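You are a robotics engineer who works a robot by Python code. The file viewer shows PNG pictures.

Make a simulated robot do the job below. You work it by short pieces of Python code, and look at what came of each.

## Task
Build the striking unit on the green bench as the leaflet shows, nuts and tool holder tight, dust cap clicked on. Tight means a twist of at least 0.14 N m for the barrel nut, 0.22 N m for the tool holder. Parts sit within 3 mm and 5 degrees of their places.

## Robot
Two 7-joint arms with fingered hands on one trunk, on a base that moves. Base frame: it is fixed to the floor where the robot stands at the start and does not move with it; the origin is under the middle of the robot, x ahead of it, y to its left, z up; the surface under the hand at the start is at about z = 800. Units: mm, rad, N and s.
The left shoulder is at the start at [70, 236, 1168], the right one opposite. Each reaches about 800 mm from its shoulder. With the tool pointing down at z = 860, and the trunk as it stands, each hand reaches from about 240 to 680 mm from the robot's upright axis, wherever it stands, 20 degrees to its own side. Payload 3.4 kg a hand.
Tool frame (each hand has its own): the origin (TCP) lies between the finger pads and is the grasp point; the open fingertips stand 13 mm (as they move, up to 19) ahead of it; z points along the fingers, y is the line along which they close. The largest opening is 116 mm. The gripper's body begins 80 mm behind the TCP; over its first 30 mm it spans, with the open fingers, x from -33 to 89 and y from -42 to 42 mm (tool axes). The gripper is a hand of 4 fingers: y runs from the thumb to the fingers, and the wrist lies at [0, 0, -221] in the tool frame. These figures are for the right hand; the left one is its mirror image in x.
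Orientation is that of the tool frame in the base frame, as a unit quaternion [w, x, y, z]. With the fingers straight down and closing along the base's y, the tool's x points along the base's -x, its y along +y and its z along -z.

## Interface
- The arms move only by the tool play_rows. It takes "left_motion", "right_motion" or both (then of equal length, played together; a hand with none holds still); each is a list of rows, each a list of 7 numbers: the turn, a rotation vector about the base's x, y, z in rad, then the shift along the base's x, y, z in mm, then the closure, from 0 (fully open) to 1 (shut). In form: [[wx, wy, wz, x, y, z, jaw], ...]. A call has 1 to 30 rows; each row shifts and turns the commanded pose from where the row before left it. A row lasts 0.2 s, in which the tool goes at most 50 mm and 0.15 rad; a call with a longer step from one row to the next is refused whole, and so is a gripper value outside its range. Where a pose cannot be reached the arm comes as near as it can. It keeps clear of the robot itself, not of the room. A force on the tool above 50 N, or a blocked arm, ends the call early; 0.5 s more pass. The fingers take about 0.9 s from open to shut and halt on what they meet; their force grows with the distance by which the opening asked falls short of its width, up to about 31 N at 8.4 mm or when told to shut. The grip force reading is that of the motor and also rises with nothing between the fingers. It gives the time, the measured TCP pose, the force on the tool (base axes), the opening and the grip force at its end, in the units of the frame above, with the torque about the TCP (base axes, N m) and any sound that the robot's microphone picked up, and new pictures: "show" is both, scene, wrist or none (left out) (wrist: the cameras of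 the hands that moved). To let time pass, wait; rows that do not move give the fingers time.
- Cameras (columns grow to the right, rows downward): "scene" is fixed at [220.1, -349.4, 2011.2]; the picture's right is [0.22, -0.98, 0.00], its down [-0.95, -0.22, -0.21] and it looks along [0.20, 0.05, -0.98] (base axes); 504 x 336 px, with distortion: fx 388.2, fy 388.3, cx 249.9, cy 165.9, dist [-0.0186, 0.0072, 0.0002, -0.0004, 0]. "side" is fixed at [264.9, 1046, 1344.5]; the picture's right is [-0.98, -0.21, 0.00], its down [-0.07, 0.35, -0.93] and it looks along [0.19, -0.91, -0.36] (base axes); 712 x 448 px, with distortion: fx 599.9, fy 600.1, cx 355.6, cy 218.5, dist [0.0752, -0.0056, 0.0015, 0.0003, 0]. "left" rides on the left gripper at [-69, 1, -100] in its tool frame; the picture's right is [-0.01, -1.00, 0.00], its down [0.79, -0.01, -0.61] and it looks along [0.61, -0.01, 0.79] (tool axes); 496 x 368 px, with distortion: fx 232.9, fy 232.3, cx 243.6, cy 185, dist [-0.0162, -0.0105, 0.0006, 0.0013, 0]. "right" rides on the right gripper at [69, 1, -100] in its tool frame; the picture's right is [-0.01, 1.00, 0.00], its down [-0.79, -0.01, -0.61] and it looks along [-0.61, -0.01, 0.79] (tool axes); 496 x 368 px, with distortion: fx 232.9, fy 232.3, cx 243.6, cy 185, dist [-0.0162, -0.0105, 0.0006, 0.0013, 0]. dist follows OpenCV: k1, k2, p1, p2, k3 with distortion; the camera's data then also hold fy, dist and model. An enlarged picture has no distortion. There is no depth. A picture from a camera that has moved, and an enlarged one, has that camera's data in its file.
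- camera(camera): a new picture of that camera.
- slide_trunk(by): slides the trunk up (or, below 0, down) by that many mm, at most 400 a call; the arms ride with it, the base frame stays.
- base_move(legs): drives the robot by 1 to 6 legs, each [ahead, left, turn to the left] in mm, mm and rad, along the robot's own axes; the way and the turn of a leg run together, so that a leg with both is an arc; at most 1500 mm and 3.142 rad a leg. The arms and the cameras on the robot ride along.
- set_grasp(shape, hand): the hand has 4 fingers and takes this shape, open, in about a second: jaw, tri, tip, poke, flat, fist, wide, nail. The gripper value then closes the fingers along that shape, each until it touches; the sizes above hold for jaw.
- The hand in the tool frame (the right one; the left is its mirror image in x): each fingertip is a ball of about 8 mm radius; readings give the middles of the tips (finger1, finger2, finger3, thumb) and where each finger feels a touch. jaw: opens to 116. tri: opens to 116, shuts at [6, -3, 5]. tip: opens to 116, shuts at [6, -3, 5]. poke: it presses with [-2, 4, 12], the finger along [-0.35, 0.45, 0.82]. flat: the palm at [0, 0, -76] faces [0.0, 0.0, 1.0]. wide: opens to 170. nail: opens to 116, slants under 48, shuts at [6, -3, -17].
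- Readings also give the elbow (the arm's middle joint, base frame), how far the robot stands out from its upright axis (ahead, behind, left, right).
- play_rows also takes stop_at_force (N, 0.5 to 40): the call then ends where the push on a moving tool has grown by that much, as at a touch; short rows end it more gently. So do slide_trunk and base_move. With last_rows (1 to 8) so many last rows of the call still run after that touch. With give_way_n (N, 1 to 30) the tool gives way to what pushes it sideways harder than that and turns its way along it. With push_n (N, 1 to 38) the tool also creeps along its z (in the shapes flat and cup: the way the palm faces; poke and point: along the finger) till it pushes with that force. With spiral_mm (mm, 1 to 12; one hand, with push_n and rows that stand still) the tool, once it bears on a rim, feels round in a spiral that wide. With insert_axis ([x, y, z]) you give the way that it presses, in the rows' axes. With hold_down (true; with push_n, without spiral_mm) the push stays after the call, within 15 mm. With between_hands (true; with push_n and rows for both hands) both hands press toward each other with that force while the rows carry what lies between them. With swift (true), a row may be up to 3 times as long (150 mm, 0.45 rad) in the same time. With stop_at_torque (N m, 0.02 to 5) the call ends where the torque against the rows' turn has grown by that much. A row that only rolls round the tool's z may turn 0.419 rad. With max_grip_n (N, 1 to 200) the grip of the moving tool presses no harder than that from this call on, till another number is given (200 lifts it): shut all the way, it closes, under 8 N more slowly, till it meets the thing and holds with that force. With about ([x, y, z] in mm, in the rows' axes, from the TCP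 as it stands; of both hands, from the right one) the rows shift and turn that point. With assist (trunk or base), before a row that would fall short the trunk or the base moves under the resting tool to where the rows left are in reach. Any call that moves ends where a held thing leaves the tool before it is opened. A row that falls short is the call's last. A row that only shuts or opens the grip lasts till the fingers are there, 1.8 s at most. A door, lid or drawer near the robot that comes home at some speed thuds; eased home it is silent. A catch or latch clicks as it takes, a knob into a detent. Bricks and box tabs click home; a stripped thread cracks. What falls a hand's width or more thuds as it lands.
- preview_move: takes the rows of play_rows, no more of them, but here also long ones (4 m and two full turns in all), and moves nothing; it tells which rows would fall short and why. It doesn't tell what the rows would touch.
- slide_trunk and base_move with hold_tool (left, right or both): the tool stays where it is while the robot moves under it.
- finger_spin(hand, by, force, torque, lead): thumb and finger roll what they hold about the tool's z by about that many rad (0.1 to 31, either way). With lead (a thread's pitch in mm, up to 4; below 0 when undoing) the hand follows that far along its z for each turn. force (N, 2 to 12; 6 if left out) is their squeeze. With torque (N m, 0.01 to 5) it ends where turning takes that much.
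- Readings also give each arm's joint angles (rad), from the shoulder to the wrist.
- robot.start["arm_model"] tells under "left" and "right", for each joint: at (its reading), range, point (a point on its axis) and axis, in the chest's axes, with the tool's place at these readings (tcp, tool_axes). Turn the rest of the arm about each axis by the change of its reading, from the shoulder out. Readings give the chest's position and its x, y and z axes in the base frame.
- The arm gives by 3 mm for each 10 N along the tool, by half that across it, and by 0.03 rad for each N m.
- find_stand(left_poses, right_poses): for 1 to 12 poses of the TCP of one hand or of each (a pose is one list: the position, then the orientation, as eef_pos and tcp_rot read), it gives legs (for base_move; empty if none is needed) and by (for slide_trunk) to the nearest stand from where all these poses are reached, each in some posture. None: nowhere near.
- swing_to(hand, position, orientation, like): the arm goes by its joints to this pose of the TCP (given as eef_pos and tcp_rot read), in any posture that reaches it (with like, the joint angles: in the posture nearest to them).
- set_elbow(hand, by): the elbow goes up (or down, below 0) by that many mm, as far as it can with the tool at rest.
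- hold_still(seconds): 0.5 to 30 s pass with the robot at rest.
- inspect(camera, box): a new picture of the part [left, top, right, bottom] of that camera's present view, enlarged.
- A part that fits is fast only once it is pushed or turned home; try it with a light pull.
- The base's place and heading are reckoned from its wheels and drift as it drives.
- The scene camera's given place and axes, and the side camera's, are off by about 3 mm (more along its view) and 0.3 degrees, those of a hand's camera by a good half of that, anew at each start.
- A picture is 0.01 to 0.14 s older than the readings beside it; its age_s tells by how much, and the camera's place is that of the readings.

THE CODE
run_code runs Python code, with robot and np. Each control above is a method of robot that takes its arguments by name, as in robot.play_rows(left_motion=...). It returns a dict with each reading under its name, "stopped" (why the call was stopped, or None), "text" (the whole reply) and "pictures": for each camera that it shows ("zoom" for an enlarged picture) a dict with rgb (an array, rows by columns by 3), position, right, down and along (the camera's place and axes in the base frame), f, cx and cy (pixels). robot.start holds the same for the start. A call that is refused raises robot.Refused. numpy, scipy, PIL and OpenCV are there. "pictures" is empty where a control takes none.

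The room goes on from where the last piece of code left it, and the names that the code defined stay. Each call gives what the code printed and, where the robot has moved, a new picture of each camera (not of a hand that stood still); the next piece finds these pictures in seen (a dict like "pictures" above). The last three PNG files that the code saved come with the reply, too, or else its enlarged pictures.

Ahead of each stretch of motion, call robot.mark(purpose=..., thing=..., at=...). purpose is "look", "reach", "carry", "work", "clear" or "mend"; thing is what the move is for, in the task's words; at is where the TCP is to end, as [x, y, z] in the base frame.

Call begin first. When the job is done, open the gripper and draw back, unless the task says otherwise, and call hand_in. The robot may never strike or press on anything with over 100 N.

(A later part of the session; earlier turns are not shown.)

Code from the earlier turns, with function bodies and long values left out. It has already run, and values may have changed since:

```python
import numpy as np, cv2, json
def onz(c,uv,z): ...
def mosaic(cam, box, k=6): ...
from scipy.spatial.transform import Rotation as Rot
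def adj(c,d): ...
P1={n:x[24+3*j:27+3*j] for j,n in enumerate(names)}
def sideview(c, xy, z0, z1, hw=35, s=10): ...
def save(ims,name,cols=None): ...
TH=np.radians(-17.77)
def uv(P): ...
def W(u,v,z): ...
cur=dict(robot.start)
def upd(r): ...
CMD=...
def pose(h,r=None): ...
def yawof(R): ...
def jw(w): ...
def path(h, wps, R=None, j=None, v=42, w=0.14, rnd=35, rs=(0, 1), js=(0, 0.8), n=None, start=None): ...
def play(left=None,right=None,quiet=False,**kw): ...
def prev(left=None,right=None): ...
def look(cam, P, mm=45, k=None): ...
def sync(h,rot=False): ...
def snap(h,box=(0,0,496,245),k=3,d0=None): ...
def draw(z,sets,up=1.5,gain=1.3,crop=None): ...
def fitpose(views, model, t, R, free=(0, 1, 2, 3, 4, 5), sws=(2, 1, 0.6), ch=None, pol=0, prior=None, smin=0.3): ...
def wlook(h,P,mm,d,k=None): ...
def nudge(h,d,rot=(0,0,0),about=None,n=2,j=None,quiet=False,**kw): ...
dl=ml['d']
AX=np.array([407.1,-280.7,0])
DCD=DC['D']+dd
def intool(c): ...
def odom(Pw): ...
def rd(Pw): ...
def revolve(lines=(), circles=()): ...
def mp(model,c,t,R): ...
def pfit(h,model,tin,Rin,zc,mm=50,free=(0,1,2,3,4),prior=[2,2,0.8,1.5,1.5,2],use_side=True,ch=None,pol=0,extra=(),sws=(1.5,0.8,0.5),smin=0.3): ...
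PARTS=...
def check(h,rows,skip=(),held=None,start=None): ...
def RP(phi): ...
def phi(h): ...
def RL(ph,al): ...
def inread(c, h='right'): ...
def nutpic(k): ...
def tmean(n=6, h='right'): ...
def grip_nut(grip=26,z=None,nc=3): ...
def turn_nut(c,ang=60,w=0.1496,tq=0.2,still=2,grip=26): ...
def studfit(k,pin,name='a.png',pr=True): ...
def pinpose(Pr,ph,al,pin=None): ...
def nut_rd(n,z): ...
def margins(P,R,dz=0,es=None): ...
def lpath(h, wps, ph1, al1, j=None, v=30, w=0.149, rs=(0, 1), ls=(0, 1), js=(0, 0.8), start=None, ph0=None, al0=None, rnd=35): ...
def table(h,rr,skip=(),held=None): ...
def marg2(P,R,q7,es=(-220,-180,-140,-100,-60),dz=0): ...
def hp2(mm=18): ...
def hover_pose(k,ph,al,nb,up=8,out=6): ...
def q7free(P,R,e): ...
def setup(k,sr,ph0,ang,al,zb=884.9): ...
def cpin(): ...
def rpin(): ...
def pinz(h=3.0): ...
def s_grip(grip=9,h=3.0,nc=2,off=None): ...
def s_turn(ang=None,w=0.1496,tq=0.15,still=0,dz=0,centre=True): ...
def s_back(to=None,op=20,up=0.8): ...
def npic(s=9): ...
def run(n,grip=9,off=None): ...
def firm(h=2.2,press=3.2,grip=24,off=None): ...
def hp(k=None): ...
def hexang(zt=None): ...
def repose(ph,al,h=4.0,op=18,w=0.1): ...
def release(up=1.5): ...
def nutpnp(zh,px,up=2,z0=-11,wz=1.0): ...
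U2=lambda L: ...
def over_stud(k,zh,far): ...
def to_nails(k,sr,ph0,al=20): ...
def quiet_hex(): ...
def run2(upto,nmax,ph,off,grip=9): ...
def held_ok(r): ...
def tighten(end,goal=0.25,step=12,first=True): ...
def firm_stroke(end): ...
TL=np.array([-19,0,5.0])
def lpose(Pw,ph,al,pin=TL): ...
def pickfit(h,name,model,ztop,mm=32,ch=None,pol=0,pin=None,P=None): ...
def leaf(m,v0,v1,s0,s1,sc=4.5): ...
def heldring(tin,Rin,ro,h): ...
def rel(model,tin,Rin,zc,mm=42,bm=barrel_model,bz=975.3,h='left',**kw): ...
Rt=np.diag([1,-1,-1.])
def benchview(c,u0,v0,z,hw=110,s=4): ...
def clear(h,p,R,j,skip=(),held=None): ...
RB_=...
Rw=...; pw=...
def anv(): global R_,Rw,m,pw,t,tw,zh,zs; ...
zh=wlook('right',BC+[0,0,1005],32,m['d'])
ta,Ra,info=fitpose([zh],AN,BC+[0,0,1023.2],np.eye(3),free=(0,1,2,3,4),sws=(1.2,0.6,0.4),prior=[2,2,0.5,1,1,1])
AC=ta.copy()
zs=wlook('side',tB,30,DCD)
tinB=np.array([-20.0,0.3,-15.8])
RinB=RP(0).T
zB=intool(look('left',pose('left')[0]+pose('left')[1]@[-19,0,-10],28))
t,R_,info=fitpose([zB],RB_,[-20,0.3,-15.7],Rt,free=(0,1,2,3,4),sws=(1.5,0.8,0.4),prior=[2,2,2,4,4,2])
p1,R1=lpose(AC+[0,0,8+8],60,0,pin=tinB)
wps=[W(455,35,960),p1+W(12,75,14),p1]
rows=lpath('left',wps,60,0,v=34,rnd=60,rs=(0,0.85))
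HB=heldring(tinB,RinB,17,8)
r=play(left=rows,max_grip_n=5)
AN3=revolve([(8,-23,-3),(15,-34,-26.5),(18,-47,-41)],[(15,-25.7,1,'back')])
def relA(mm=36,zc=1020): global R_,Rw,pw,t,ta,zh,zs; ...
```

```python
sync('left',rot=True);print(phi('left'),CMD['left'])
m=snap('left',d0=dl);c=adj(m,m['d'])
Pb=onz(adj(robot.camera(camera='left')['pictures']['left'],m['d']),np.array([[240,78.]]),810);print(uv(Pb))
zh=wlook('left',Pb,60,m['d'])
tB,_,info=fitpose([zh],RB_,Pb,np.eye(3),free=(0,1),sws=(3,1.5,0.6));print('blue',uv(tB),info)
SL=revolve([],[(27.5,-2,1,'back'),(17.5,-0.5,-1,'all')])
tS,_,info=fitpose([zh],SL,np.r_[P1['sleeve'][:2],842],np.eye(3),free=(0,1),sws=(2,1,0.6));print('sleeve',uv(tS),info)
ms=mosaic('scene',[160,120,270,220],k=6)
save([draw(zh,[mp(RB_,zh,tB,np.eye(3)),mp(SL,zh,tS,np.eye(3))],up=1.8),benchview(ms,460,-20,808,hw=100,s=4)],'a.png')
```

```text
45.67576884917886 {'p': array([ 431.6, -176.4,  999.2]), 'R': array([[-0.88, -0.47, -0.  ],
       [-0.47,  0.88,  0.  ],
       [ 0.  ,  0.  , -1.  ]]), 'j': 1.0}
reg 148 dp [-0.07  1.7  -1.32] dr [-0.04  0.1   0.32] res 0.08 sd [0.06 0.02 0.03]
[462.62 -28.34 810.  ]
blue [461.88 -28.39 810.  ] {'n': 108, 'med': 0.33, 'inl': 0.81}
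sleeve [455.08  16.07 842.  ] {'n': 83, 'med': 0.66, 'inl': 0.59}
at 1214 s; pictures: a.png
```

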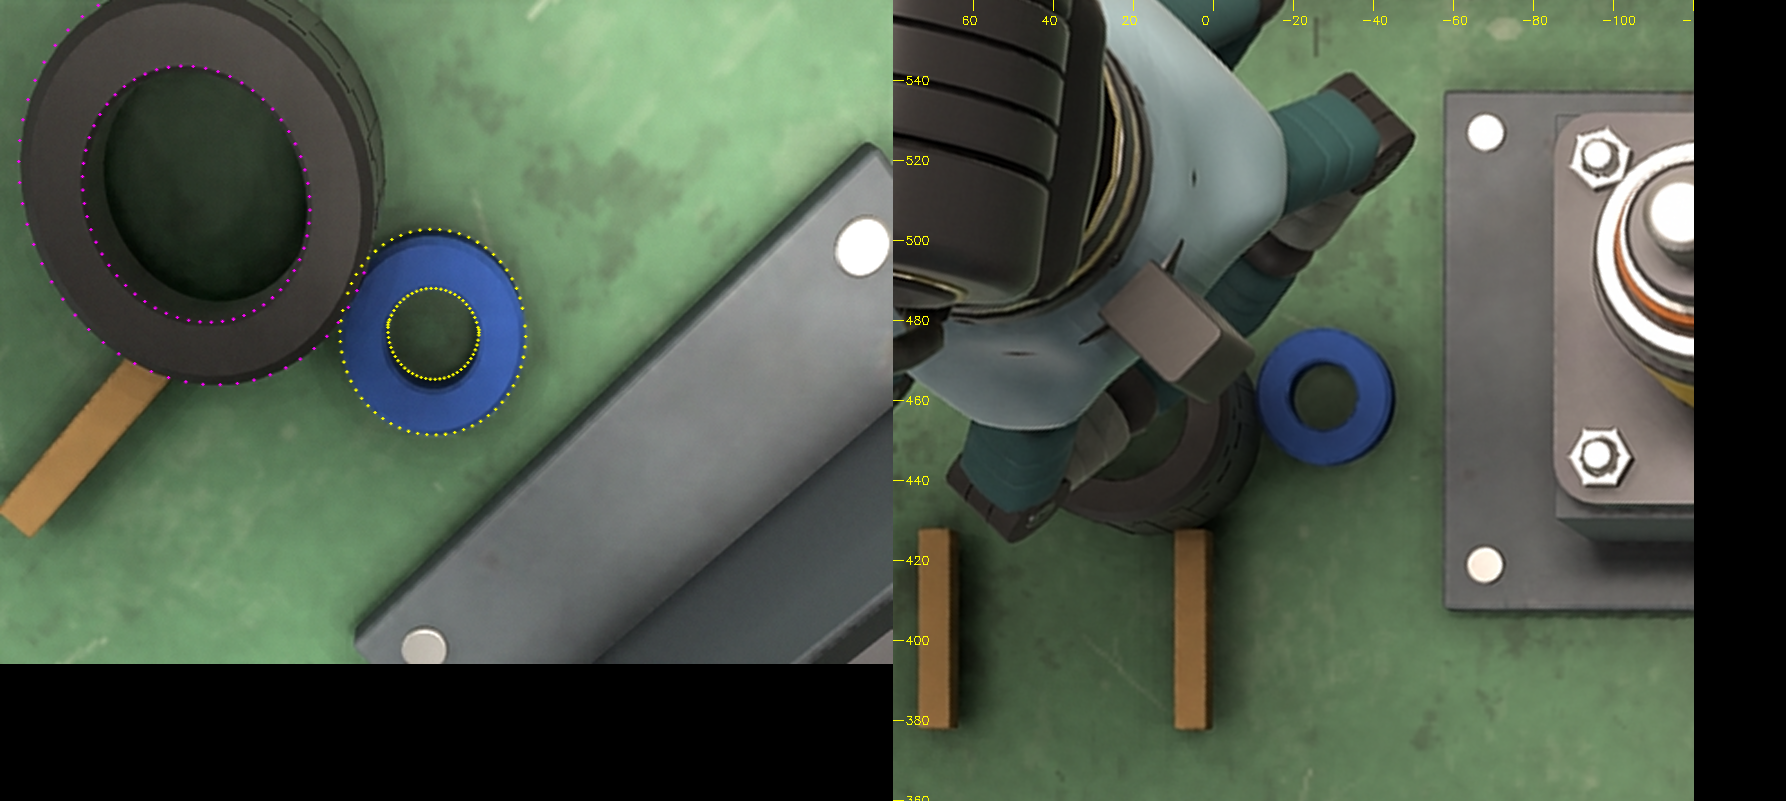

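```python
PARTS['sleeve']=(np.array([455.1,15.4]),27.7,842)
zs_=wlook('left',W(403,5,810),45,m['d']);save([benchview(zs_,403,5,810,hw=40,s=10),benchview(ms,403,5,810,hw=40,s=10),sideview(wlook('side',W(390,5,808),25,DCD),W(378,5,0)[:2],795,820,hw=25,s=14)],'a.png')
sh0=cur['left_shape'];cur['left_shape']='tip'
for al in(16,18,20):
  for ph in(80,90,100):
    p,R=lpose(np.r_[tB[:2],811.8],ph,al)
    print(al,ph,[sorted([(round(v,1),k) for k,v in clear('left',p,R,jw(w),skip=('bench',)).items()])[:2] for w in(44,32)])
for ph in(0,15,30,45,60):
    p,R=lpose(W(396,5,815),ph,17.5)
    print('strip',ph,[sorted([(round(v,1),k) for k,v in clear('left',p,R,jw(w),skip=('bench',)).items()])[:3] for w in(42,32)])
cur['left_shape']=sh0
```

```text
16 80 [[(2.0, 'base'), (6.1, 'sleeve')], [(2.0, 'base'), (4.4, 'sleeve')]]
16 90 [[(2.0, 'base'), (12.3, 'sleeve')], [(2.0, 'base'), (10.0, 'sleeve')]]
16 100 [[(2.0, 'base'), (16.7, 'sleeve')], [(2.0, 'base'), (13.8, 'sleeve')]]
18 80 [[(3.2, 'base'), (5.3, 'sleeve')], [(3.2, 'base'), (3.7, 'sleeve')]]
18 90 [[(3.2, 'base'), (11.8, 'sleeve')], [(3.2, 'base'), (9.6, 'sleeve')]]
18 100 [[(3.2, 'base'), (16.3, 'sleeve')], [(3.2, 'base'), (13.5, 'sleeve')]]
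20 80 [[(4.5, 'base'), (4.6, 'sleeve')], [(2.9, 'sleeve'), (4.5, 'base')]]
20 90 [[(4.5, 'base'), (11.2, 'sleeve')], [(4.5, 'base'), (9.0, 'sleeve')]]
20 100 [[(4.5, 'base'), (15.3, 'sleeve')], [(4.5, 'base'), (13.1, 'sleeve')]]
strip 0 [[(16.0, 'strips'), (21.4, 'sleeve'), (25.9, 'base')], [(11.1, 'strips'), (20.3, 'sleeve'), (28.4, 'base')]]
strip 15 [[(15.0, 'strips'), (24.7, 'sleeve'), (26.6, 'base')], [(10.3, 'strips'), (23.7, 'sleeve'), (29.7, 'base')]]
strip 30 [[(12.2, 'strips'), (14.2, 'sleeve'), (30.6, 'base')], [(7.9, 'strips'), (13.3, 'sleeve'), (33.5, 'base')]]
strip 45 [[(2.9, 'sleeve'), (7.8, 'strips'), (22.4, 'base')], [(2.6, 'sleeve'), (4.3, 'strips'), (26.5, 'base')]]
strip 60 [[(-8.0, 'sleeve'), (2.0, 'strips'), (16.8, 'base')], [(-7.7, 'sleeve'), (-0.2, 'strips'), (20.2, 'base')]]
at 1214 s; pictures: none, as the robot has not moved
```

```python
save([benchview(zs_,403,5,810,hw=35,s=9),benchview(ms,403,5,810,hw=35,s=9),sideview(wlook('side',W(390,5,808),25,DCD),W(378,5,0)[:2],795,820,hw=22,s=14)],'a.png')
cur['left_shape']='tip'
p0=CMD['left']['p'];pH,RH=lpose(np.r_[tB[:2],811.8+14],95,17)
st=dict(CMD['left']);st['j']=0.0
rows=lpath('left',[pH+W(0,6,70),pH],95,17,j=jw(44),v=30,rs=(0,0.6),ls=(0,0.7),js=(0,0.5),start=st)
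check('left',rows,start=st);prev(left=rows);cur['left_shape']=sh0
print(clear('left',p0,CMD['left']['R'],0.0))
```

```text
left 12 rows; nearest [('sleeve', (14.7, 11)), ('bench', (15.5, 12)), ('base', (16.6, 12)), ('strips', (26.3, 12))] wrist dist 284 351
preview: ['every row is in reach']
{'bench': 185.92467297708612, 'wall': 255.98220525434954, 'leaflet': 121.6990415784302, 'base': 105.46210791786521, 'tower': 29.8600522093038, 'studs': 96.40652063168677, 'tray': 285.1316081084786, 'bench2': 414.3922538679978, 'cap': 190.93740741223843, 'sleeve': 146.50104141468188, 'spring': 247.7893953346789, 'cage': 258.76051095152127, 'holder': 267.86177972263056, 'pstand': 165.25754176064964, 'astand': 377.0763558885262, 'strips': 177.53903038483625}
at 1214 s; pictures: scene, side, a.png
```

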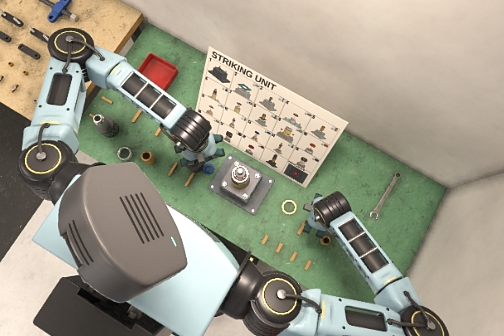

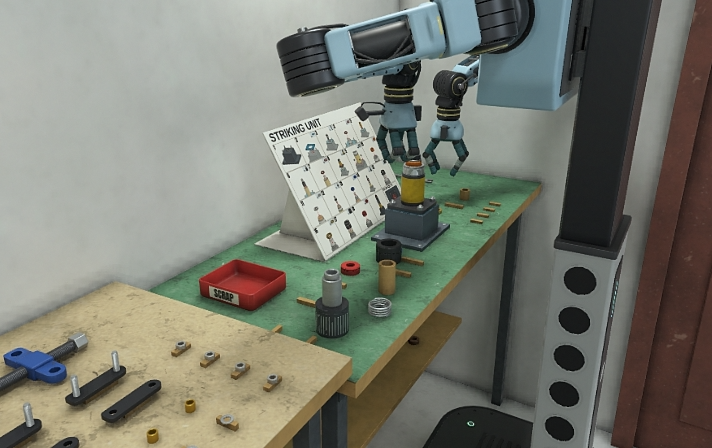

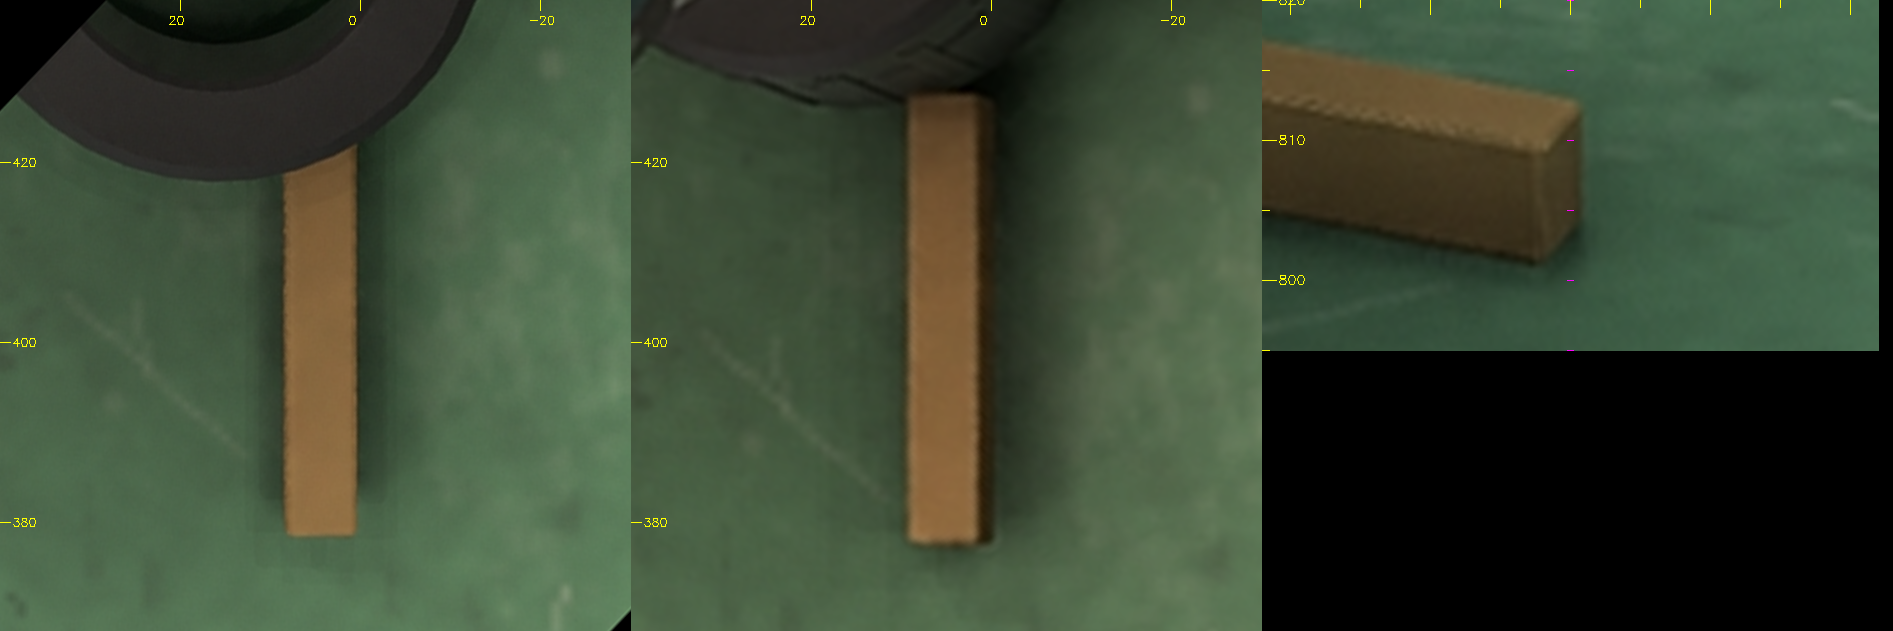

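```python
robot.mark(purpose='mend',thing='blue ring',at=[float(a) for a in pH-[0,0,14]])
r=upd(robot.set_grasp(shape='tip',hand='left'));CMD['left']['j']=0.0
r=play(left=rows,max_grip_n=5)
P1['blue']=tB.copy()
tB,offB=pickfit('left','blue',RB_,810,pin=TL);print('in tool',pose('left')[1].T@offB)
```

```text
left t 1217.9 p [ 428.2 -185.4  834.1] d_cmd [1.43 1.96 0.3 ] yaw 77.17 tilt [ -3.99 -16.08] F [0.1, -0.2, 0.3] T [-0.01, -0.01, -0.02] w 44.9 g 0.1
   tips [[-19.6, 30.0, 3.8], [19.3, 29.5, 4.2], [19.2, -29.6, 4.3], [-19.3, -30.3, 5.3]] touch None q [0.824, 0.791, -1.726, 2.061, -2.374, 0.977, 1.518] elb uv [ 402.26  298.93 1154.3 ]
reg 27 dp [1.53 0.25 0.46] dr [-0.19 -0.02  0.23] res 0.12 sd [0.05 0.07 0.05]
part uv [461.95 -28.98 810.  ] {'n': 36, 'med': 0.18, 'inl': 0.81} pw-read [0.62 1.41 3.48]
part-pin uv [ -0.97  -1.28 -17.26]
in tool [-3.85  0.98 16.88]
at 1218 s; pictures: scene, left, side, a.png
```

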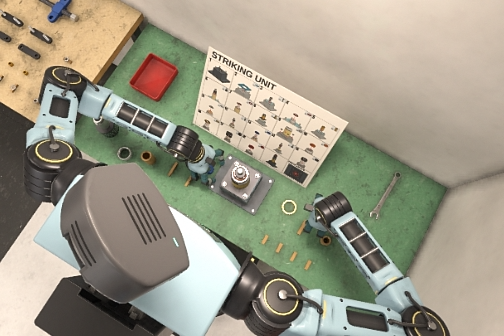

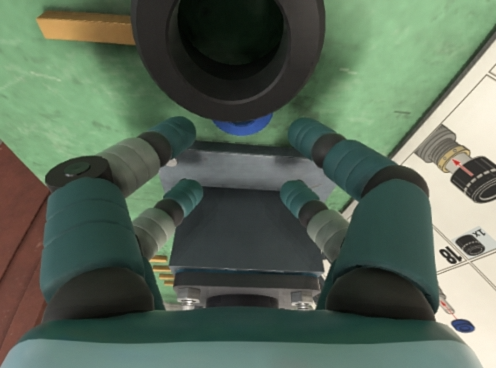

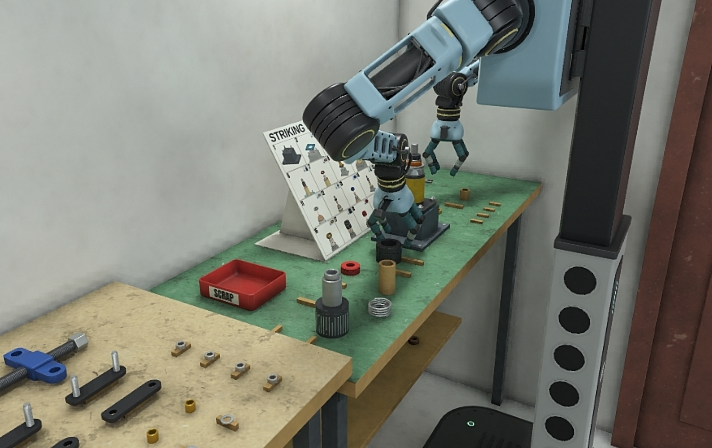

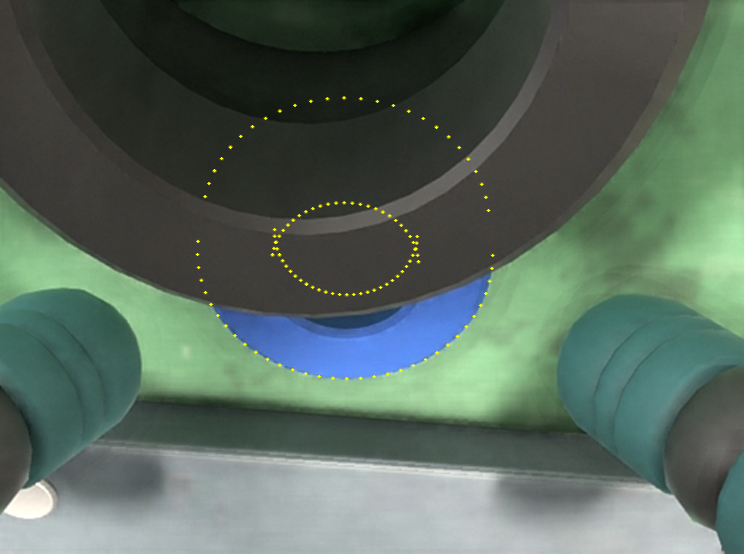

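```python
res=pose('left')[0]-CMD['left']['p'];d=W(-0.97,-0.9,0)+0.5*res;d[2]=-12.5
r=nudge('left',d,n=3,j=jw(40),max_grip_n=5)
PB=W(461.9,-28.5,810)
tB,offB=pickfit('left','blue',RB_,810,pin=TL,P=PB);print('vs first place',uv(offB+PB-tB))
```

```text
left t 1219.0 p [ 426.  -186.   822.5] d_cmd [-0.29  0.94  1.2 ] yaw 77.17 tilt [ -3.99 -16.08] F [-0.6, -0.2, -0.5] T [0.01, 0.02, -0.02] w 39.0 g 0.1
   tips [[-19.4, 27.9, 4.9], [18.6, 28.2, 5.0], [19.1, -27.9, 5.9], [-18.9, -28.8, 5.3]] touch None q [0.801, 0.775, -1.731, 2.025, -2.393, 0.953, 1.513] elb uv [ 399.23  291.03 1150.5 ]
   moved uv [ -1.91  -1.24 -11.6 ] asked [ -0.59   0.25 -12.5 ]
reg 19 dp [ 1.34 -0.01  1.55] dr [-0.1   0.    0.22] res 0.09 sd [0.05 0.06 0.04]
part uv [461.9  -29.05 810.  ] {'n': 71, 'med': 1.27, 'inl': 0.41} pw-read [1.3  2.31 2.47]
part-pin uv [ 0.52 -1.21 -4.69]
vs first place [ 0.52 -0.65 -4.69]
at 1219 s; pictures: scene, left, side, a.png
```

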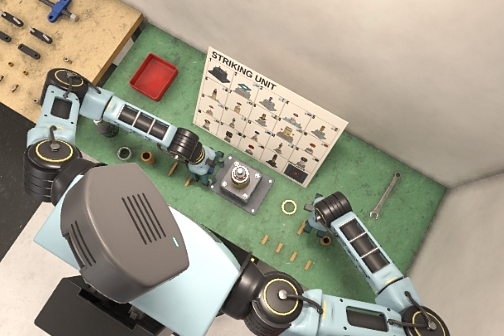

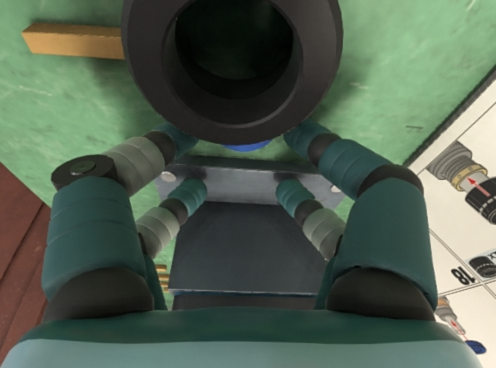

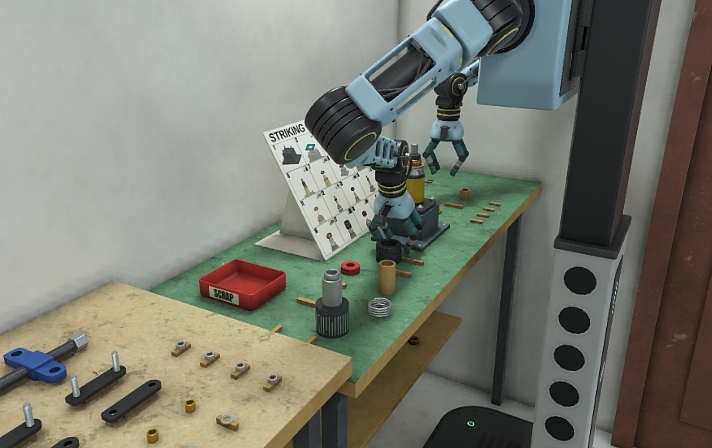

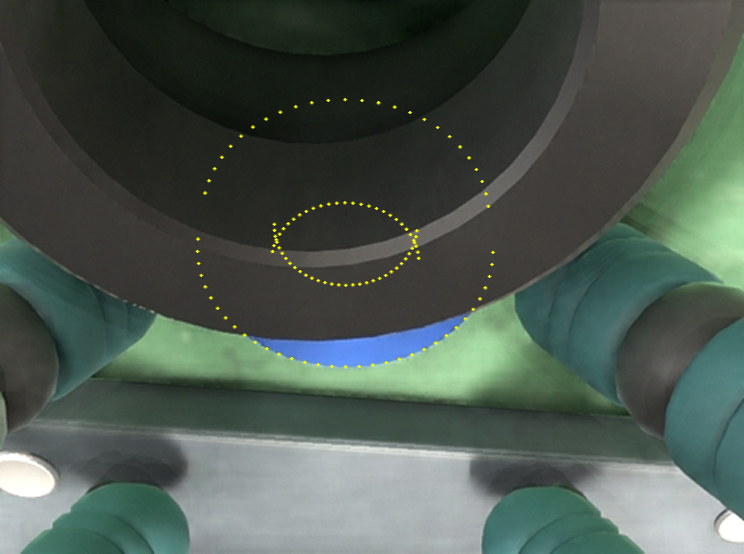

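```python
d=W(0.5,0,0)
r=play(left=[[0,0,0,d[0],d[1],-1.0,jw(40)]]+[[0,0,0,0,0,0,jw(40)]]*4,push_n=4,max_grip_n=5);sync('left')
tB,offB=pickfit('left','blue',RB_,810,pin=TL,P=PB);print('vs first place',uv(offB+PB-tB))
if abs(uv(offB+PB-tB)[1])<1.2:
    r=play(left=[[0,0,0,0,0,0,1.0]]*6,push_n=4,max_grip_n=5);sync('left')
    tB,offB=pickfit('left','blue',RB_,810,pin=TL,P=PB)
```

```text
left_mean force: [0.43, 1.15, 3.72]
right_mean force: [0.18, 0.06, 0.05]
left t 1220.2 p [ 426.1 -186.5  819.4] d_cmd [-0.66  0.6  -0.9 ] yaw 77.30 tilt [ -3.72 -16.04] F [0.2, 2.1, 4.6] T [0.09, -0.09, 0.01] w 39.7 g 0.0
   tips [[-19.4, 27.9, 4.9], [18.6, 28.2, 5.0], [19.1, -27.9, 5.9], [-18.9, -28.8, 5.3]] touch [[-22.4, 30.1, 14.4], None, None, [-23.5, -29.7, 13.2]] q [0.798, 0.77, -1.731, 2.014, -2.4, 0.953, 1.517] elb uv [ 397.82  292.78 1145.8 ]
reg 18 dp [0.22 0.47 0.96] dr [-0.3   0.03  0.21] res 0.14 sd [0.07 0.09 0.06]
part uv [461.9  -29.14 810.  ] {'n': 38, 'med': 0.47, 'inl': 0.58} pw-read [1.74 2.25 3.3 ]
part-pin uv [-0.18 -0.94 -2.43]
vs first place [-0.18 -0.29 -2.43]
left_mean force: [0.64, -0.04, 4.67]
right_mean force: [-0.1, -0.11, -0.14]
left t 1222.1 p [ 426.1 -187.3  819.1] d_cmd [ 0.  -0.8 -0.3] yaw 77.31 tilt [ -3.81 -16.1 ] F [2.4, -0.6, 4.9] T [0.03, -0.12, -0.01] w 19.3 g 5.1
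   tips [[-19.4, 21.6, 2.8], [18.9, 7.2, 4.2], [18.8, -5.2, 3.8], [-18.2, -23.1, 3.4]] touch [[-18.9, 16.4, 6.9], None, None, [-22.1, -20.9, 11.1]] q [0.798, 0.77, -1.731, 2.014, -2.398, 0.951, 1.513] elb uv [ 397.82  292.78 1145.8 ]
reg 19 dp [0.35 0.21 1.12] dr [-0.15  0.08  0.17] res 0.20 sd [0.11 0.15 0.1 ]
part uv [462.33 -29.2  810.  ] {'n': 52, 'med': 0.85, 'inl': 0.52} pw-read [2.11 2.41 3.6 ]
part-pin uv [-0.31 -0.51 -2.44]
at 1222 s; pictures: scene, left, side, a.png
```

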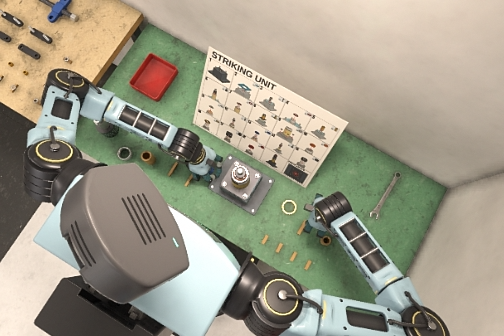

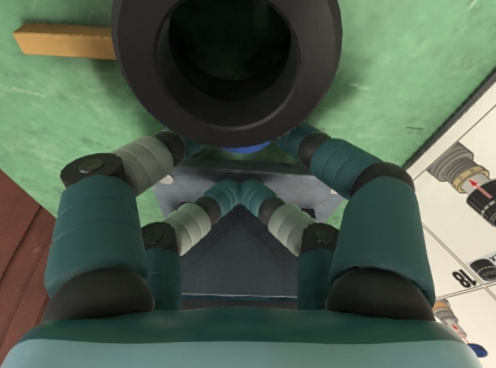

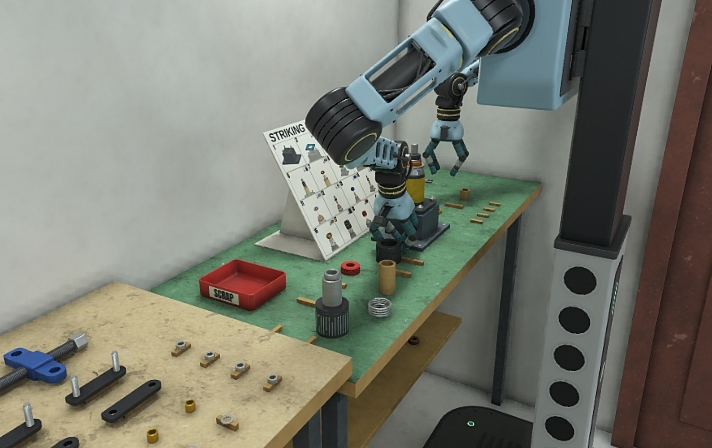

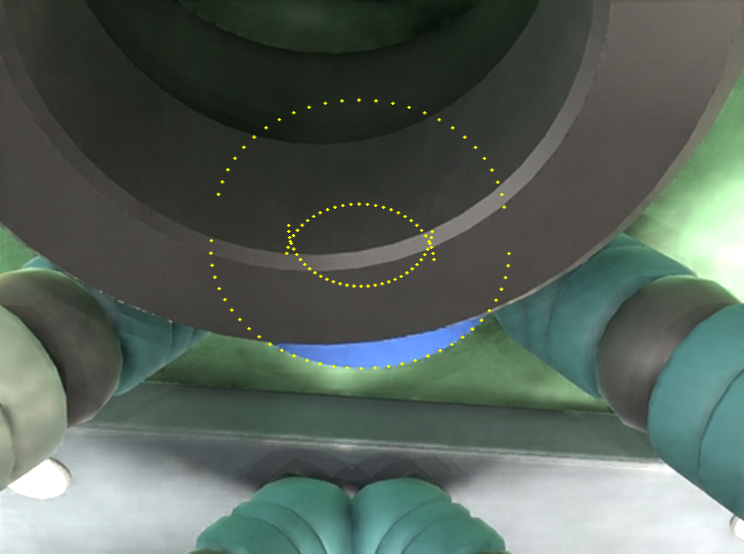

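```python
p0=CMD['left']['p']
for dv in(-4,-8,-10):
    rows=path('left',[p0+W(-12,dv,0.9),p0+W(-80,dv,0.9)],v=14,rnd=8)
    check('left',rows,skip=('bench',))
for ph in(95,80,60,45,30,15,0):
    for u,v in((382,-36),(376,-30)):
        p,R=lpose(W(u,v,811),ph,0)
        print(ph,u,v,[sorted([(round(v_,1),k) for k,v_ in clear('left',p,R,jw(w),skip=('bench',)).items()])[:3] for w in(40,)],round(np.linalg.norm(p-221*R[:,2]-rd(W(247,124,1301)))))
```

```text
left 7 rows; nearest [('sleeve', (-2.8, 4)), ('base', (2.1, 1)), ('strips', (21.3, 5)), ('studs', (26.3, 2))] wrist dist 321 359
left 7 rows; nearest [('sleeve', (0.5, 4)), ('base', (2.1, 1)), ('studs', (22.3, 2)), ('strips', (23.3, 1))] wrist dist 323 359
left 8 rows; nearest [('base', (2.1, 1)), ('sleeve', (2.3, 5)), ('studs', (20.7, 3)), ('strips', (23.5, 1))] wrist dist 323 359
95 382 -36 [[(-9.3, 'base'), (16.8, 'sleeve'), (23.9, 'studs')]] 347
95 376 -30 [[(-5.2, 'base'), (15.3, 'sleeve'), (19.3, 'strips')]] 342
80 382 -36 [[(-1.4, 'base'), (17.2, 'studs'), (27.4, 'sleeve')]] 345
80 376 -30 [[(2.9, 'base'), (25.1, 'sleeve'), (25.5, 'studs')]] 340
60 382 -36 [[(1.7, 'base'), (21.6, 'strips'), (24.3, 'studs')]] 342
60 376 -30 [[(8.3, 'base'), (22.4, 'strips'), (32.4, 'studs')]] 336
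45 382 -36 [[(0.1, 'base'), (14.3, 'strips'), (31.5, 'studs')]] 339
45 376 -30 [[(6.8, 'base'), (15.7, 'strips'), (39.7, 'studs')]] 333
30 382 -36 [[(5.2, 'base'), (7.1, 'strips'), (31.7, 'studs')]] 335
30 376 -30 [[(8.7, 'strips'), (11.0, 'base'), (40.2, 'studs')]] 330
15 382 -36 [[(1.3, 'strips'), (12.3, 'base'), (37.6, 'studs')]] 333
15 376 -30 [[(1.4, 'strips'), (18.1, 'base'), (45.9, 'studs')]] 328
0 382 -36 [[(-0.2, 'strips'), (20.0, 'base'), (35.0, 'sleeve')]] 330
0 376 -30 [[(-5.4, 'strips'), (26.1, 'base'), (40.7, 'sleeve')]] 325
at 1222 s; pictures: none, as the robot has not moved
```

```python
def keyrows(h,keys,pin,v=14,w=0.12,start=None):
    # keys: (du,dv,dz of the pin from where it is now, phi, lean, jaw); eased, even steps
    c=start or CMD[h];pin=np.array(pin,float);P0=c['p']+c['R']@pin
    ph0=(yawof(c['R'])-np.degrees(TH));ph0=keys[0][3]+((ph0-keys[0][3]+180)%360-180);al0=np.degrees(np.arcsin(c['R'][2,0]));E=RL(ph0,al0).T@c['R']
    K=np.array([[0,0,0,ph0,al0,c['j']]]+[list(k) for k in keys],float)
    seg=np.maximum(np.linalg.norm(np.diff(K[:,:3],axis=0),axis=1)/v,np.radians(np.linalg.norm(np.diff(K[:,3:5],axis=0),axis=1))/w)+1e-6;s=np.r_[0,np.cumsum(seg)]
    for N in range(max(2,int(s[-1])),90):
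        k=np.arange(N)+0.5;e=np.minimum(1,np.minimum(k,N-k)/1.6+0.12);f=np.r_[0,np.cumsum(e)]/e.sum()
        if np.diff(f).max()*s[-1]<=1: break
    Q=np.stack([np.interp(f*s[-1],s,K[:,i]) for i in range(6)],1)
    Rs=[RL(q[3],q[4])@Rot.from_rotvec(Rot.from_matrix(E).as_rotvec()*(1-g)).as_matrix() for q,g in zip(Q,f)]
    ps=[P0+W(*q[:3])-R@pin for q,R in zip(Q,Rs)]
    return [[float(a) for a in np.r_[Rot.from_matrix(Rs[i+1]@Rs[i].T).as_rotvec(),ps[i+1]-ps[i],Q[i+1,5]]] for i in range(N)]
rows=keyrows('left',[(-10,-7,0.8,86,17,1),(-45,-8,0.8,72,17,1),(-72,-4,0.8,56,17,1),(-89,1,0.8,45,17,1)],TL,v=14,w=0.12)
a=check('left',rows,skip=('bench',));table('left',rows,skip=('bench',))
if a[0]>1.5 and prev(left=rows):
    r=play(left=rows,max_grip_n=5)
    pw_=pose('left')[0]+pose('left')[1]@TL
    tB,offB=pickfit('left','blue',RB_,810,pin=TL,P=pw_+odom(pw_))
```

```text
left 9 rows; nearest [('base', (2.0, 1)), ('sleeve', (8.1, 1)), ('strips', (13.5, 8)), ('studs', (18.7, 5))] wrist dist 337 360
1 [459. -51. 819.] phi 92 wd 360 [(2, 'base'), (9, 'sleeve'), (23, 'strips')]
2 [449. -55. 820.] phi 85 wd 360 [(3, 'base'), (14, 'sleeve'), (24, 'strips')]
3 [433. -56. 820.] phi 80 wd 355 [(3, 'base'), (13, 'sleeve'), (23, 'strips')]
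4 [418. -56. 820.] phi 74 wd 350 [(3, 'base'), (14, 'sleeve'), (21, 'strips')]
5 [404. -54. 820.] phi 68 wd 347 [(5, 'base'), (18, 'sleeve'), (19, 'strips')]
6 [391. -52. 820.] phi 61 wd 344 [(6, 'base'), (16, 'strips'), (22, 'studs')]
7 [378. -49. 820.] phi 55 wd 341 [(14, 'base'), (14, 'strips'), (29, 'sleeve')]
8 [366. -44. 820.] phi 48 wd 338 [(13, 'strips'), (19, 'base'), (36, 'sleeve')]
9 [361. -42. 820.] phi 45 wd 337 [(14, 'strips'), (21, 'base'), (40, 'sleeve')]
preview: ['every row is in reach']
left t 1224.9 p [ 331.9 -149.8  822.6] d_cmd [1.41 0.74 2.7 ] yaw 26.97 tilt [-14.59  -7.7 ] F [1.0, -1.7, 3.9] T [-0.01, -0.05, -0.03] w 17.4 g 5.0
   tips [[-19.0, 20.9, 4.0], [18.9, 7.2, 4.2], [18.8, -5.2, 3.8], [-17.9, -21.5, 3.7]] touch [[-20.8, 14.7, 7.7], None, None, [-19.1, -17.0, 8.1]] q [0.925, 0.719, -1.988, 2.131, -2.283, 0.997, 0.81] elb uv [ 421.71  282.8  1160.9 ]
reg 17 dp [-0.26  0.93 -0.56] dr [0.07 0.22 0.25] res 0.22 sd [0.25 0.07 0.19]
part uv [374.99 -27.76 810.  ] {'n': 95, 'med': 0.48, 'inl': 0.6} pw-read [0.37 1.24 2.27]
part-pin uv [ 1.43  0.46 -4.55]
at 1225 s; pictures: scene, left, side, a.png
```

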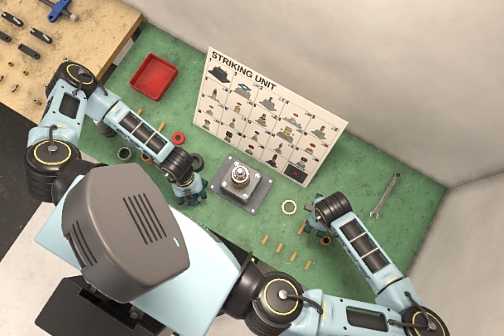

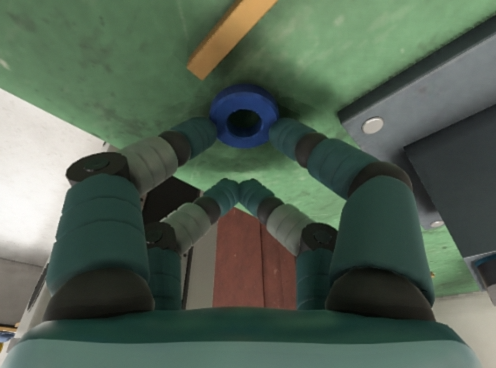

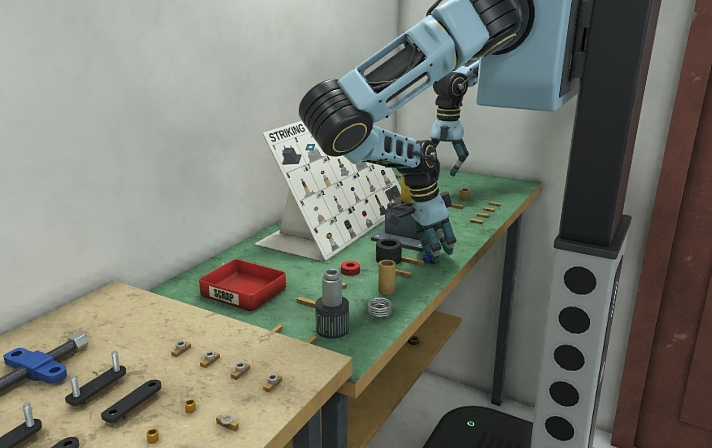

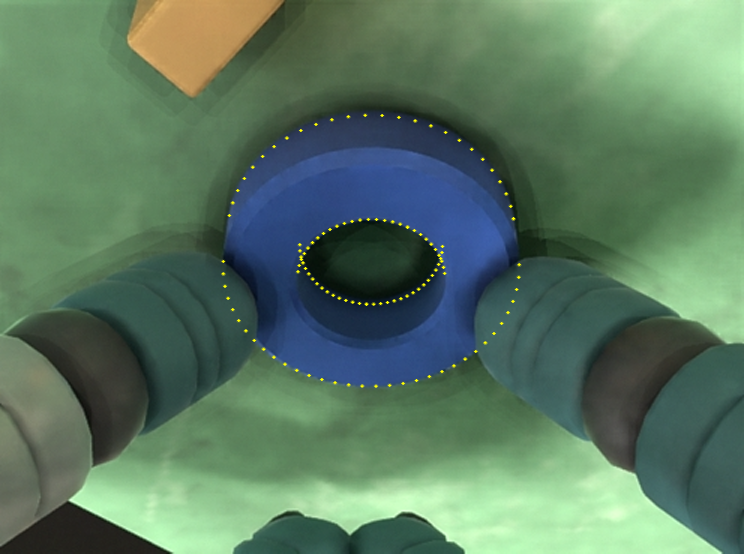

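```python
sync('left');o=uv(offB)
r=play(left=[[0,0,0,0,0,0.5,jw(34)],[0,0,0,0,0,0,jw(40)]],max_grip_n=4,quiet=True)
rows=keyrows('left',[(o[0],o[1],-1.5,45,0,jw(40))],TL,w=0.1)
check('left',rows)
r=play(left=rows,max_grip_n=4)
P1['blue']=tB.copy()
tB,offB=pickfit('left','blue',RB_,810,pin=TL);print('in tool',pose('left')[1].T@offB)
```

```text
left 5 rows; nearest [('bench', (3.4, 5)), ('base', (10.9, 5)), ('strips', (15.7, 5)), ('sleeve', (40.5, 1))] wrist dist 329 332
left t 1228.5 p [ 329.7 -150.   814.5] d_cmd [-1.67  0.85 -1.76] yaw 27.07 tilt [0.11 0.03] F [-1.1, -0.6, 1.8] T [0.05, 0.05, 0.0] w 40.0 g 0.1
   tips [[-19.2, 27.9, 5.5], [18.7, 28.5, 5.3], [18.7, -28.2, 4.8], [-17.5, -27.9, 3.6]] touch [[-18.2, 31.0, 13.9], None, None, None] q [0.862, 0.532, -2.026, 2.128, -2.559, 1.33, 1.087] elb uv [ 432.2   235.65 1133.5 ]
reg 21 dp [-1.38  1.1  -0.28] dr [-0.03  0.13  0.23] res 0.19 sd [0.12 0.11 0.07]
part uv [374.74 -27.42 810.  ] {'n': 93, 'med': 0.61, 'inl': 0.7} pw-read [1.81 0.75 2.54]
part-pin uv [ 0.09  0.06 -2.08]
in tool [-0.1  -0.02  2.08]
at 1229 s; pictures: scene, left, side, a.png
```

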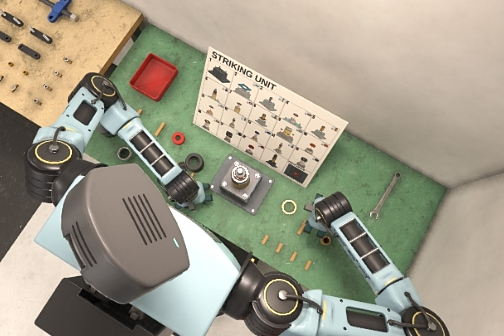

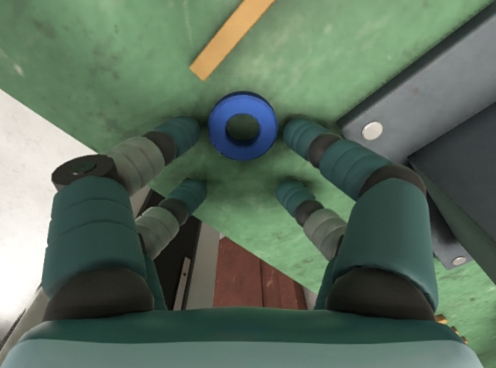

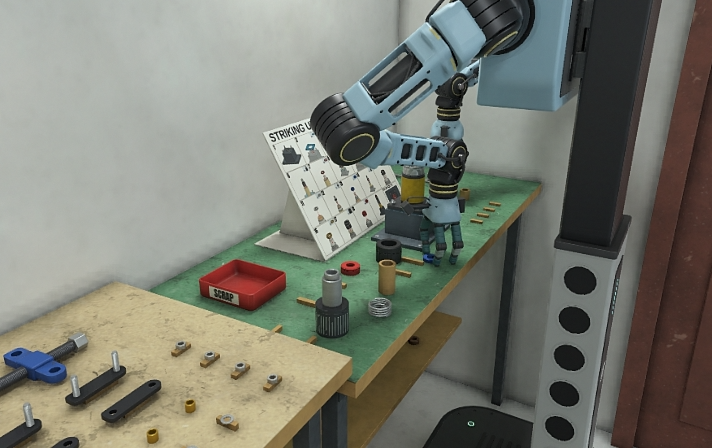

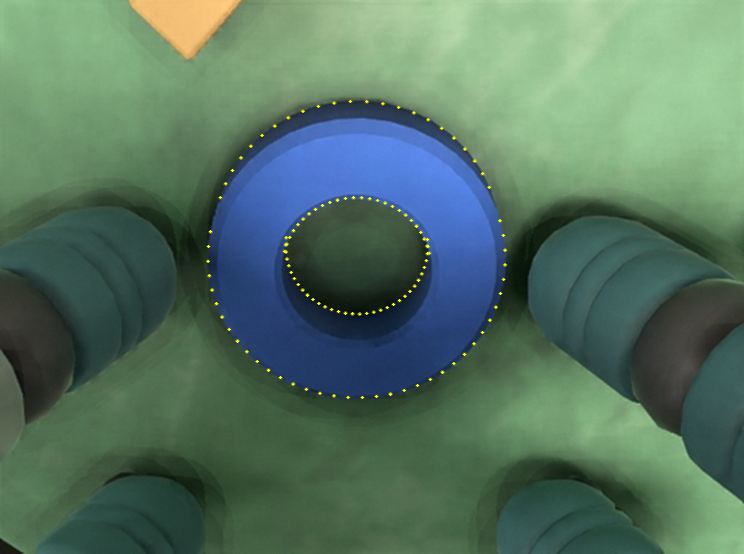

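```python
r=play(left=[[0,0,0,0,0,-1.0,jw(38)],[0,0,0,0,0,0,jw(36)]]+[[0,0,0,0,0,0,1.0]]*6,push_n=6,max_grip_n=4.5);sync('left')
r=play(left=[[0,0,0,0,0,z,1.0] for z in(1,2,4,4,3)],max_grip_n=4.5)
zA=intool(look('left',pose('left')[0]+pose('left')[1]@[-19,0,7],28))
t,R_,info=fitpose([zA],RB_,[-19,0,5.5],Rt,free=(0,1,2,3,4),sws=(1.5,0.8,0.4),prior=[2,2,2,4,4,2]);print(t,np.degrees(R_[:2,2]),info)
save([draw(zA,[mp(RB_,zA,t,R_)],up=1.8)],'a.png')
```

```text
left_mean force: [0.74, -0.71, 6.49]
right_mean force: [0.03, 0.03, 0.08]
left t 1231.0 p [ 330.4 -151.7  814.9] d_cmd [-0.97 -0.85 -0.36] yaw 27.07 tilt [ 0.03 -0.11] F [0.7, -0.4, 3.3] T [-0.08, 0.04, 0.0] w 22.0 g 4.6
   tips [[-19.2, 24.1, 5.0], [19.1, 5.3, 5.8], [19.3, -7.9, 4.2], [-18.3, -24.6, 4.3]] touch [None, None, [18.2, -5.6, 10.8], None] q [0.864, 0.534, -2.023, 2.128, -2.557, 1.328, 1.084] elb uv [ 428.75  238.22 1129.4 ]
left t 1232.6 p [ 330.1 -149.7  826.9] d_cmd [-0.3  2.  -2. ] yaw 27.07 tilt [0.08 0.14] F [-0.6, 0.3, 0.3] T [0.04, -0.02, -0.01] w 19.7 g 5.0
   tips [[-19.5, 20.7, 3.8], [19.0, 3.6, 4.9], [18.8, -8.2, 3.9], [-18.1, -22.8, 3.5]] touch [[-18.3, 15.0, 6.8], None, None, [-19.0, -17.1, 5.8]] q [0.878, 0.545, -2.012, 2.171, -2.543, 1.36, 1.089] elb uv [ 433.35  239.59 1135.7 ]
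[-19.2   -0.46   7.37] [-2.01  1.61] {'n': 107, 'med': 0.47, 'inl': 0.7}
at 1233 s; pictures: scene, left, side, a.png
```

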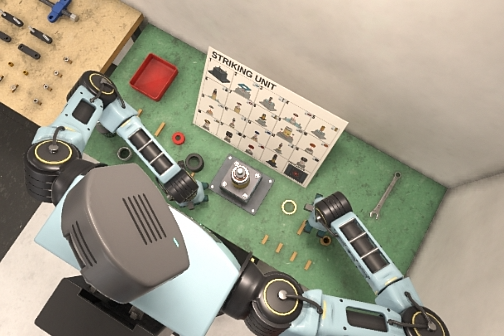

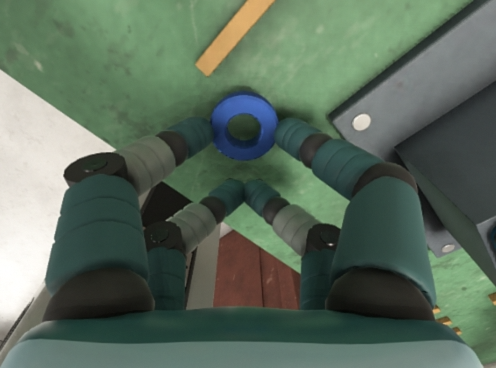

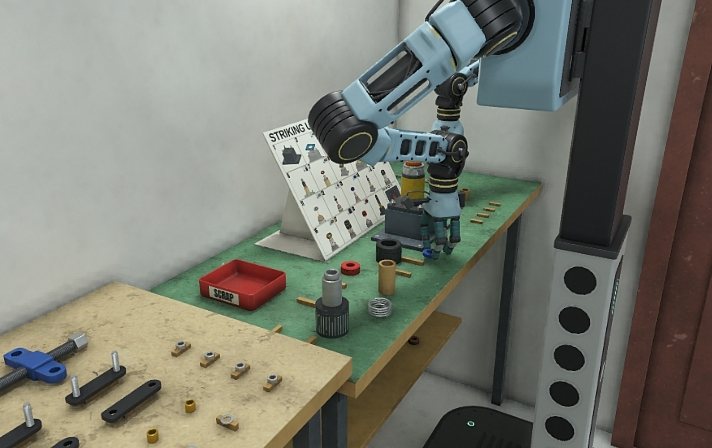

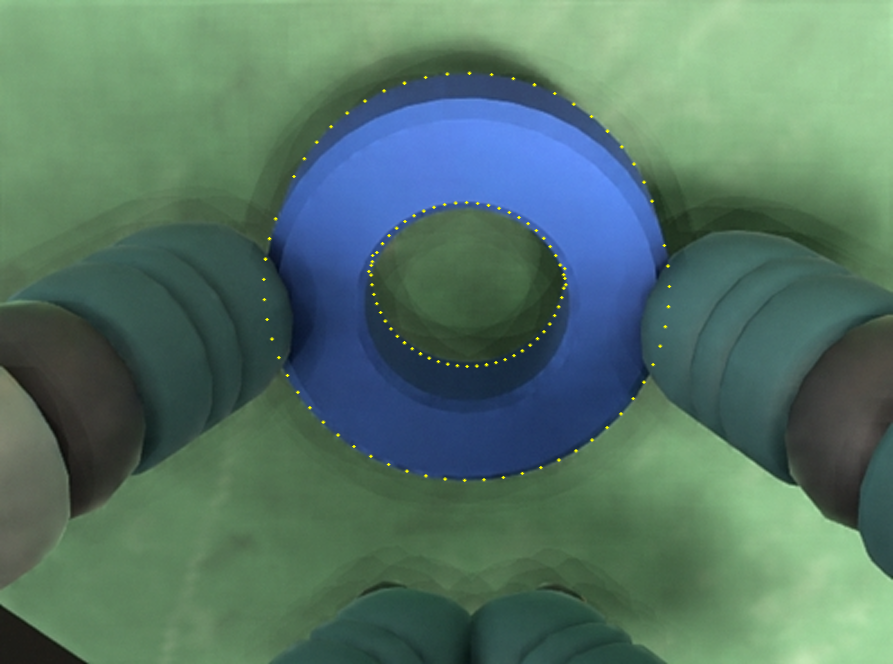

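```python
tinB=np.array([-19.2,-0.5,6.6])
pw_=pose('left')[0]+pose('left')[1]@tinB;pw_=uv(pw_+odom(pw_));print(pw_)
rows=keyrows('left',[(397-pw_[0]-8,4.8-pw_[1]-12,2,35,0,1),(397-pw_[0],4.8-pw_[1],0,30,0,1)],tinB,v=10,w=0.06)
check('left',rows)
r=play(left=rows,max_grip_n=4.5)
t,R_,zh,zs,pw,Rw=pfit('left',RB_,tinB,RP(30).T,818,mm=36,prior=[2,2,1,4,4,2],use_side=False);print(uv(t))
SP=np.array([W(u,v,810.7) for u in np.arange(378,428,3) for v in(0.8,8.8)])
save([draw(zh,[mp(RB_,zh,t,R_),SP],up=1.8),draw(zs,[mp(RB_,zs,t,R_),SP],up=1.3)],'a.png')
```

```text
[373.76 -25.79 822.78]
left 6 rows; nearest [('strips', (7.0, 6)), ('bench', (16.0, 6)), ('sleeve', (19.0, 6)), ('base', (31.2, 1))] wrist dist 314 322
left t 1234.3 p [ 360.  -123.6  827.5] d_cmd [-0.3  1.3 -1.4] yaw 12.29 tilt [-0.13  0.1 ] F [0.0, -0.2, 0.0] T [-0.02, -0.04, -0.02] w 19.7 g 4.4
   tips [[-19.5, 20.7, 3.8], [18.5, 3.9, 5.4], [18.8, -8.2, 3.9], [-18.1, -22.8, 3.5]] touch [[-17.6, 14.9, 7.6], None, None, [-18.7, -17.4, 5.6]] q [0.991, 0.654, -2.082, 2.203, -2.503, 1.257, 0.784] elb uv [ 434.24  267.28 1162.6 ]
reg 24 dp [-2.06  0.23  1.37] dr [0.13 0.03 0.24] res 0.19 sd [0.08 0.09 0.05]
top [-75.39 145.66 822.69] tilt uv [-0.98  0.12] {'n': 95, 'med': 0.3, 'inl': 0.86} in tool [-19.12  -0.57   6.78]
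[397.95   2.59 822.69]
at 1234 s; pictures: scene, left, side, a.png
```

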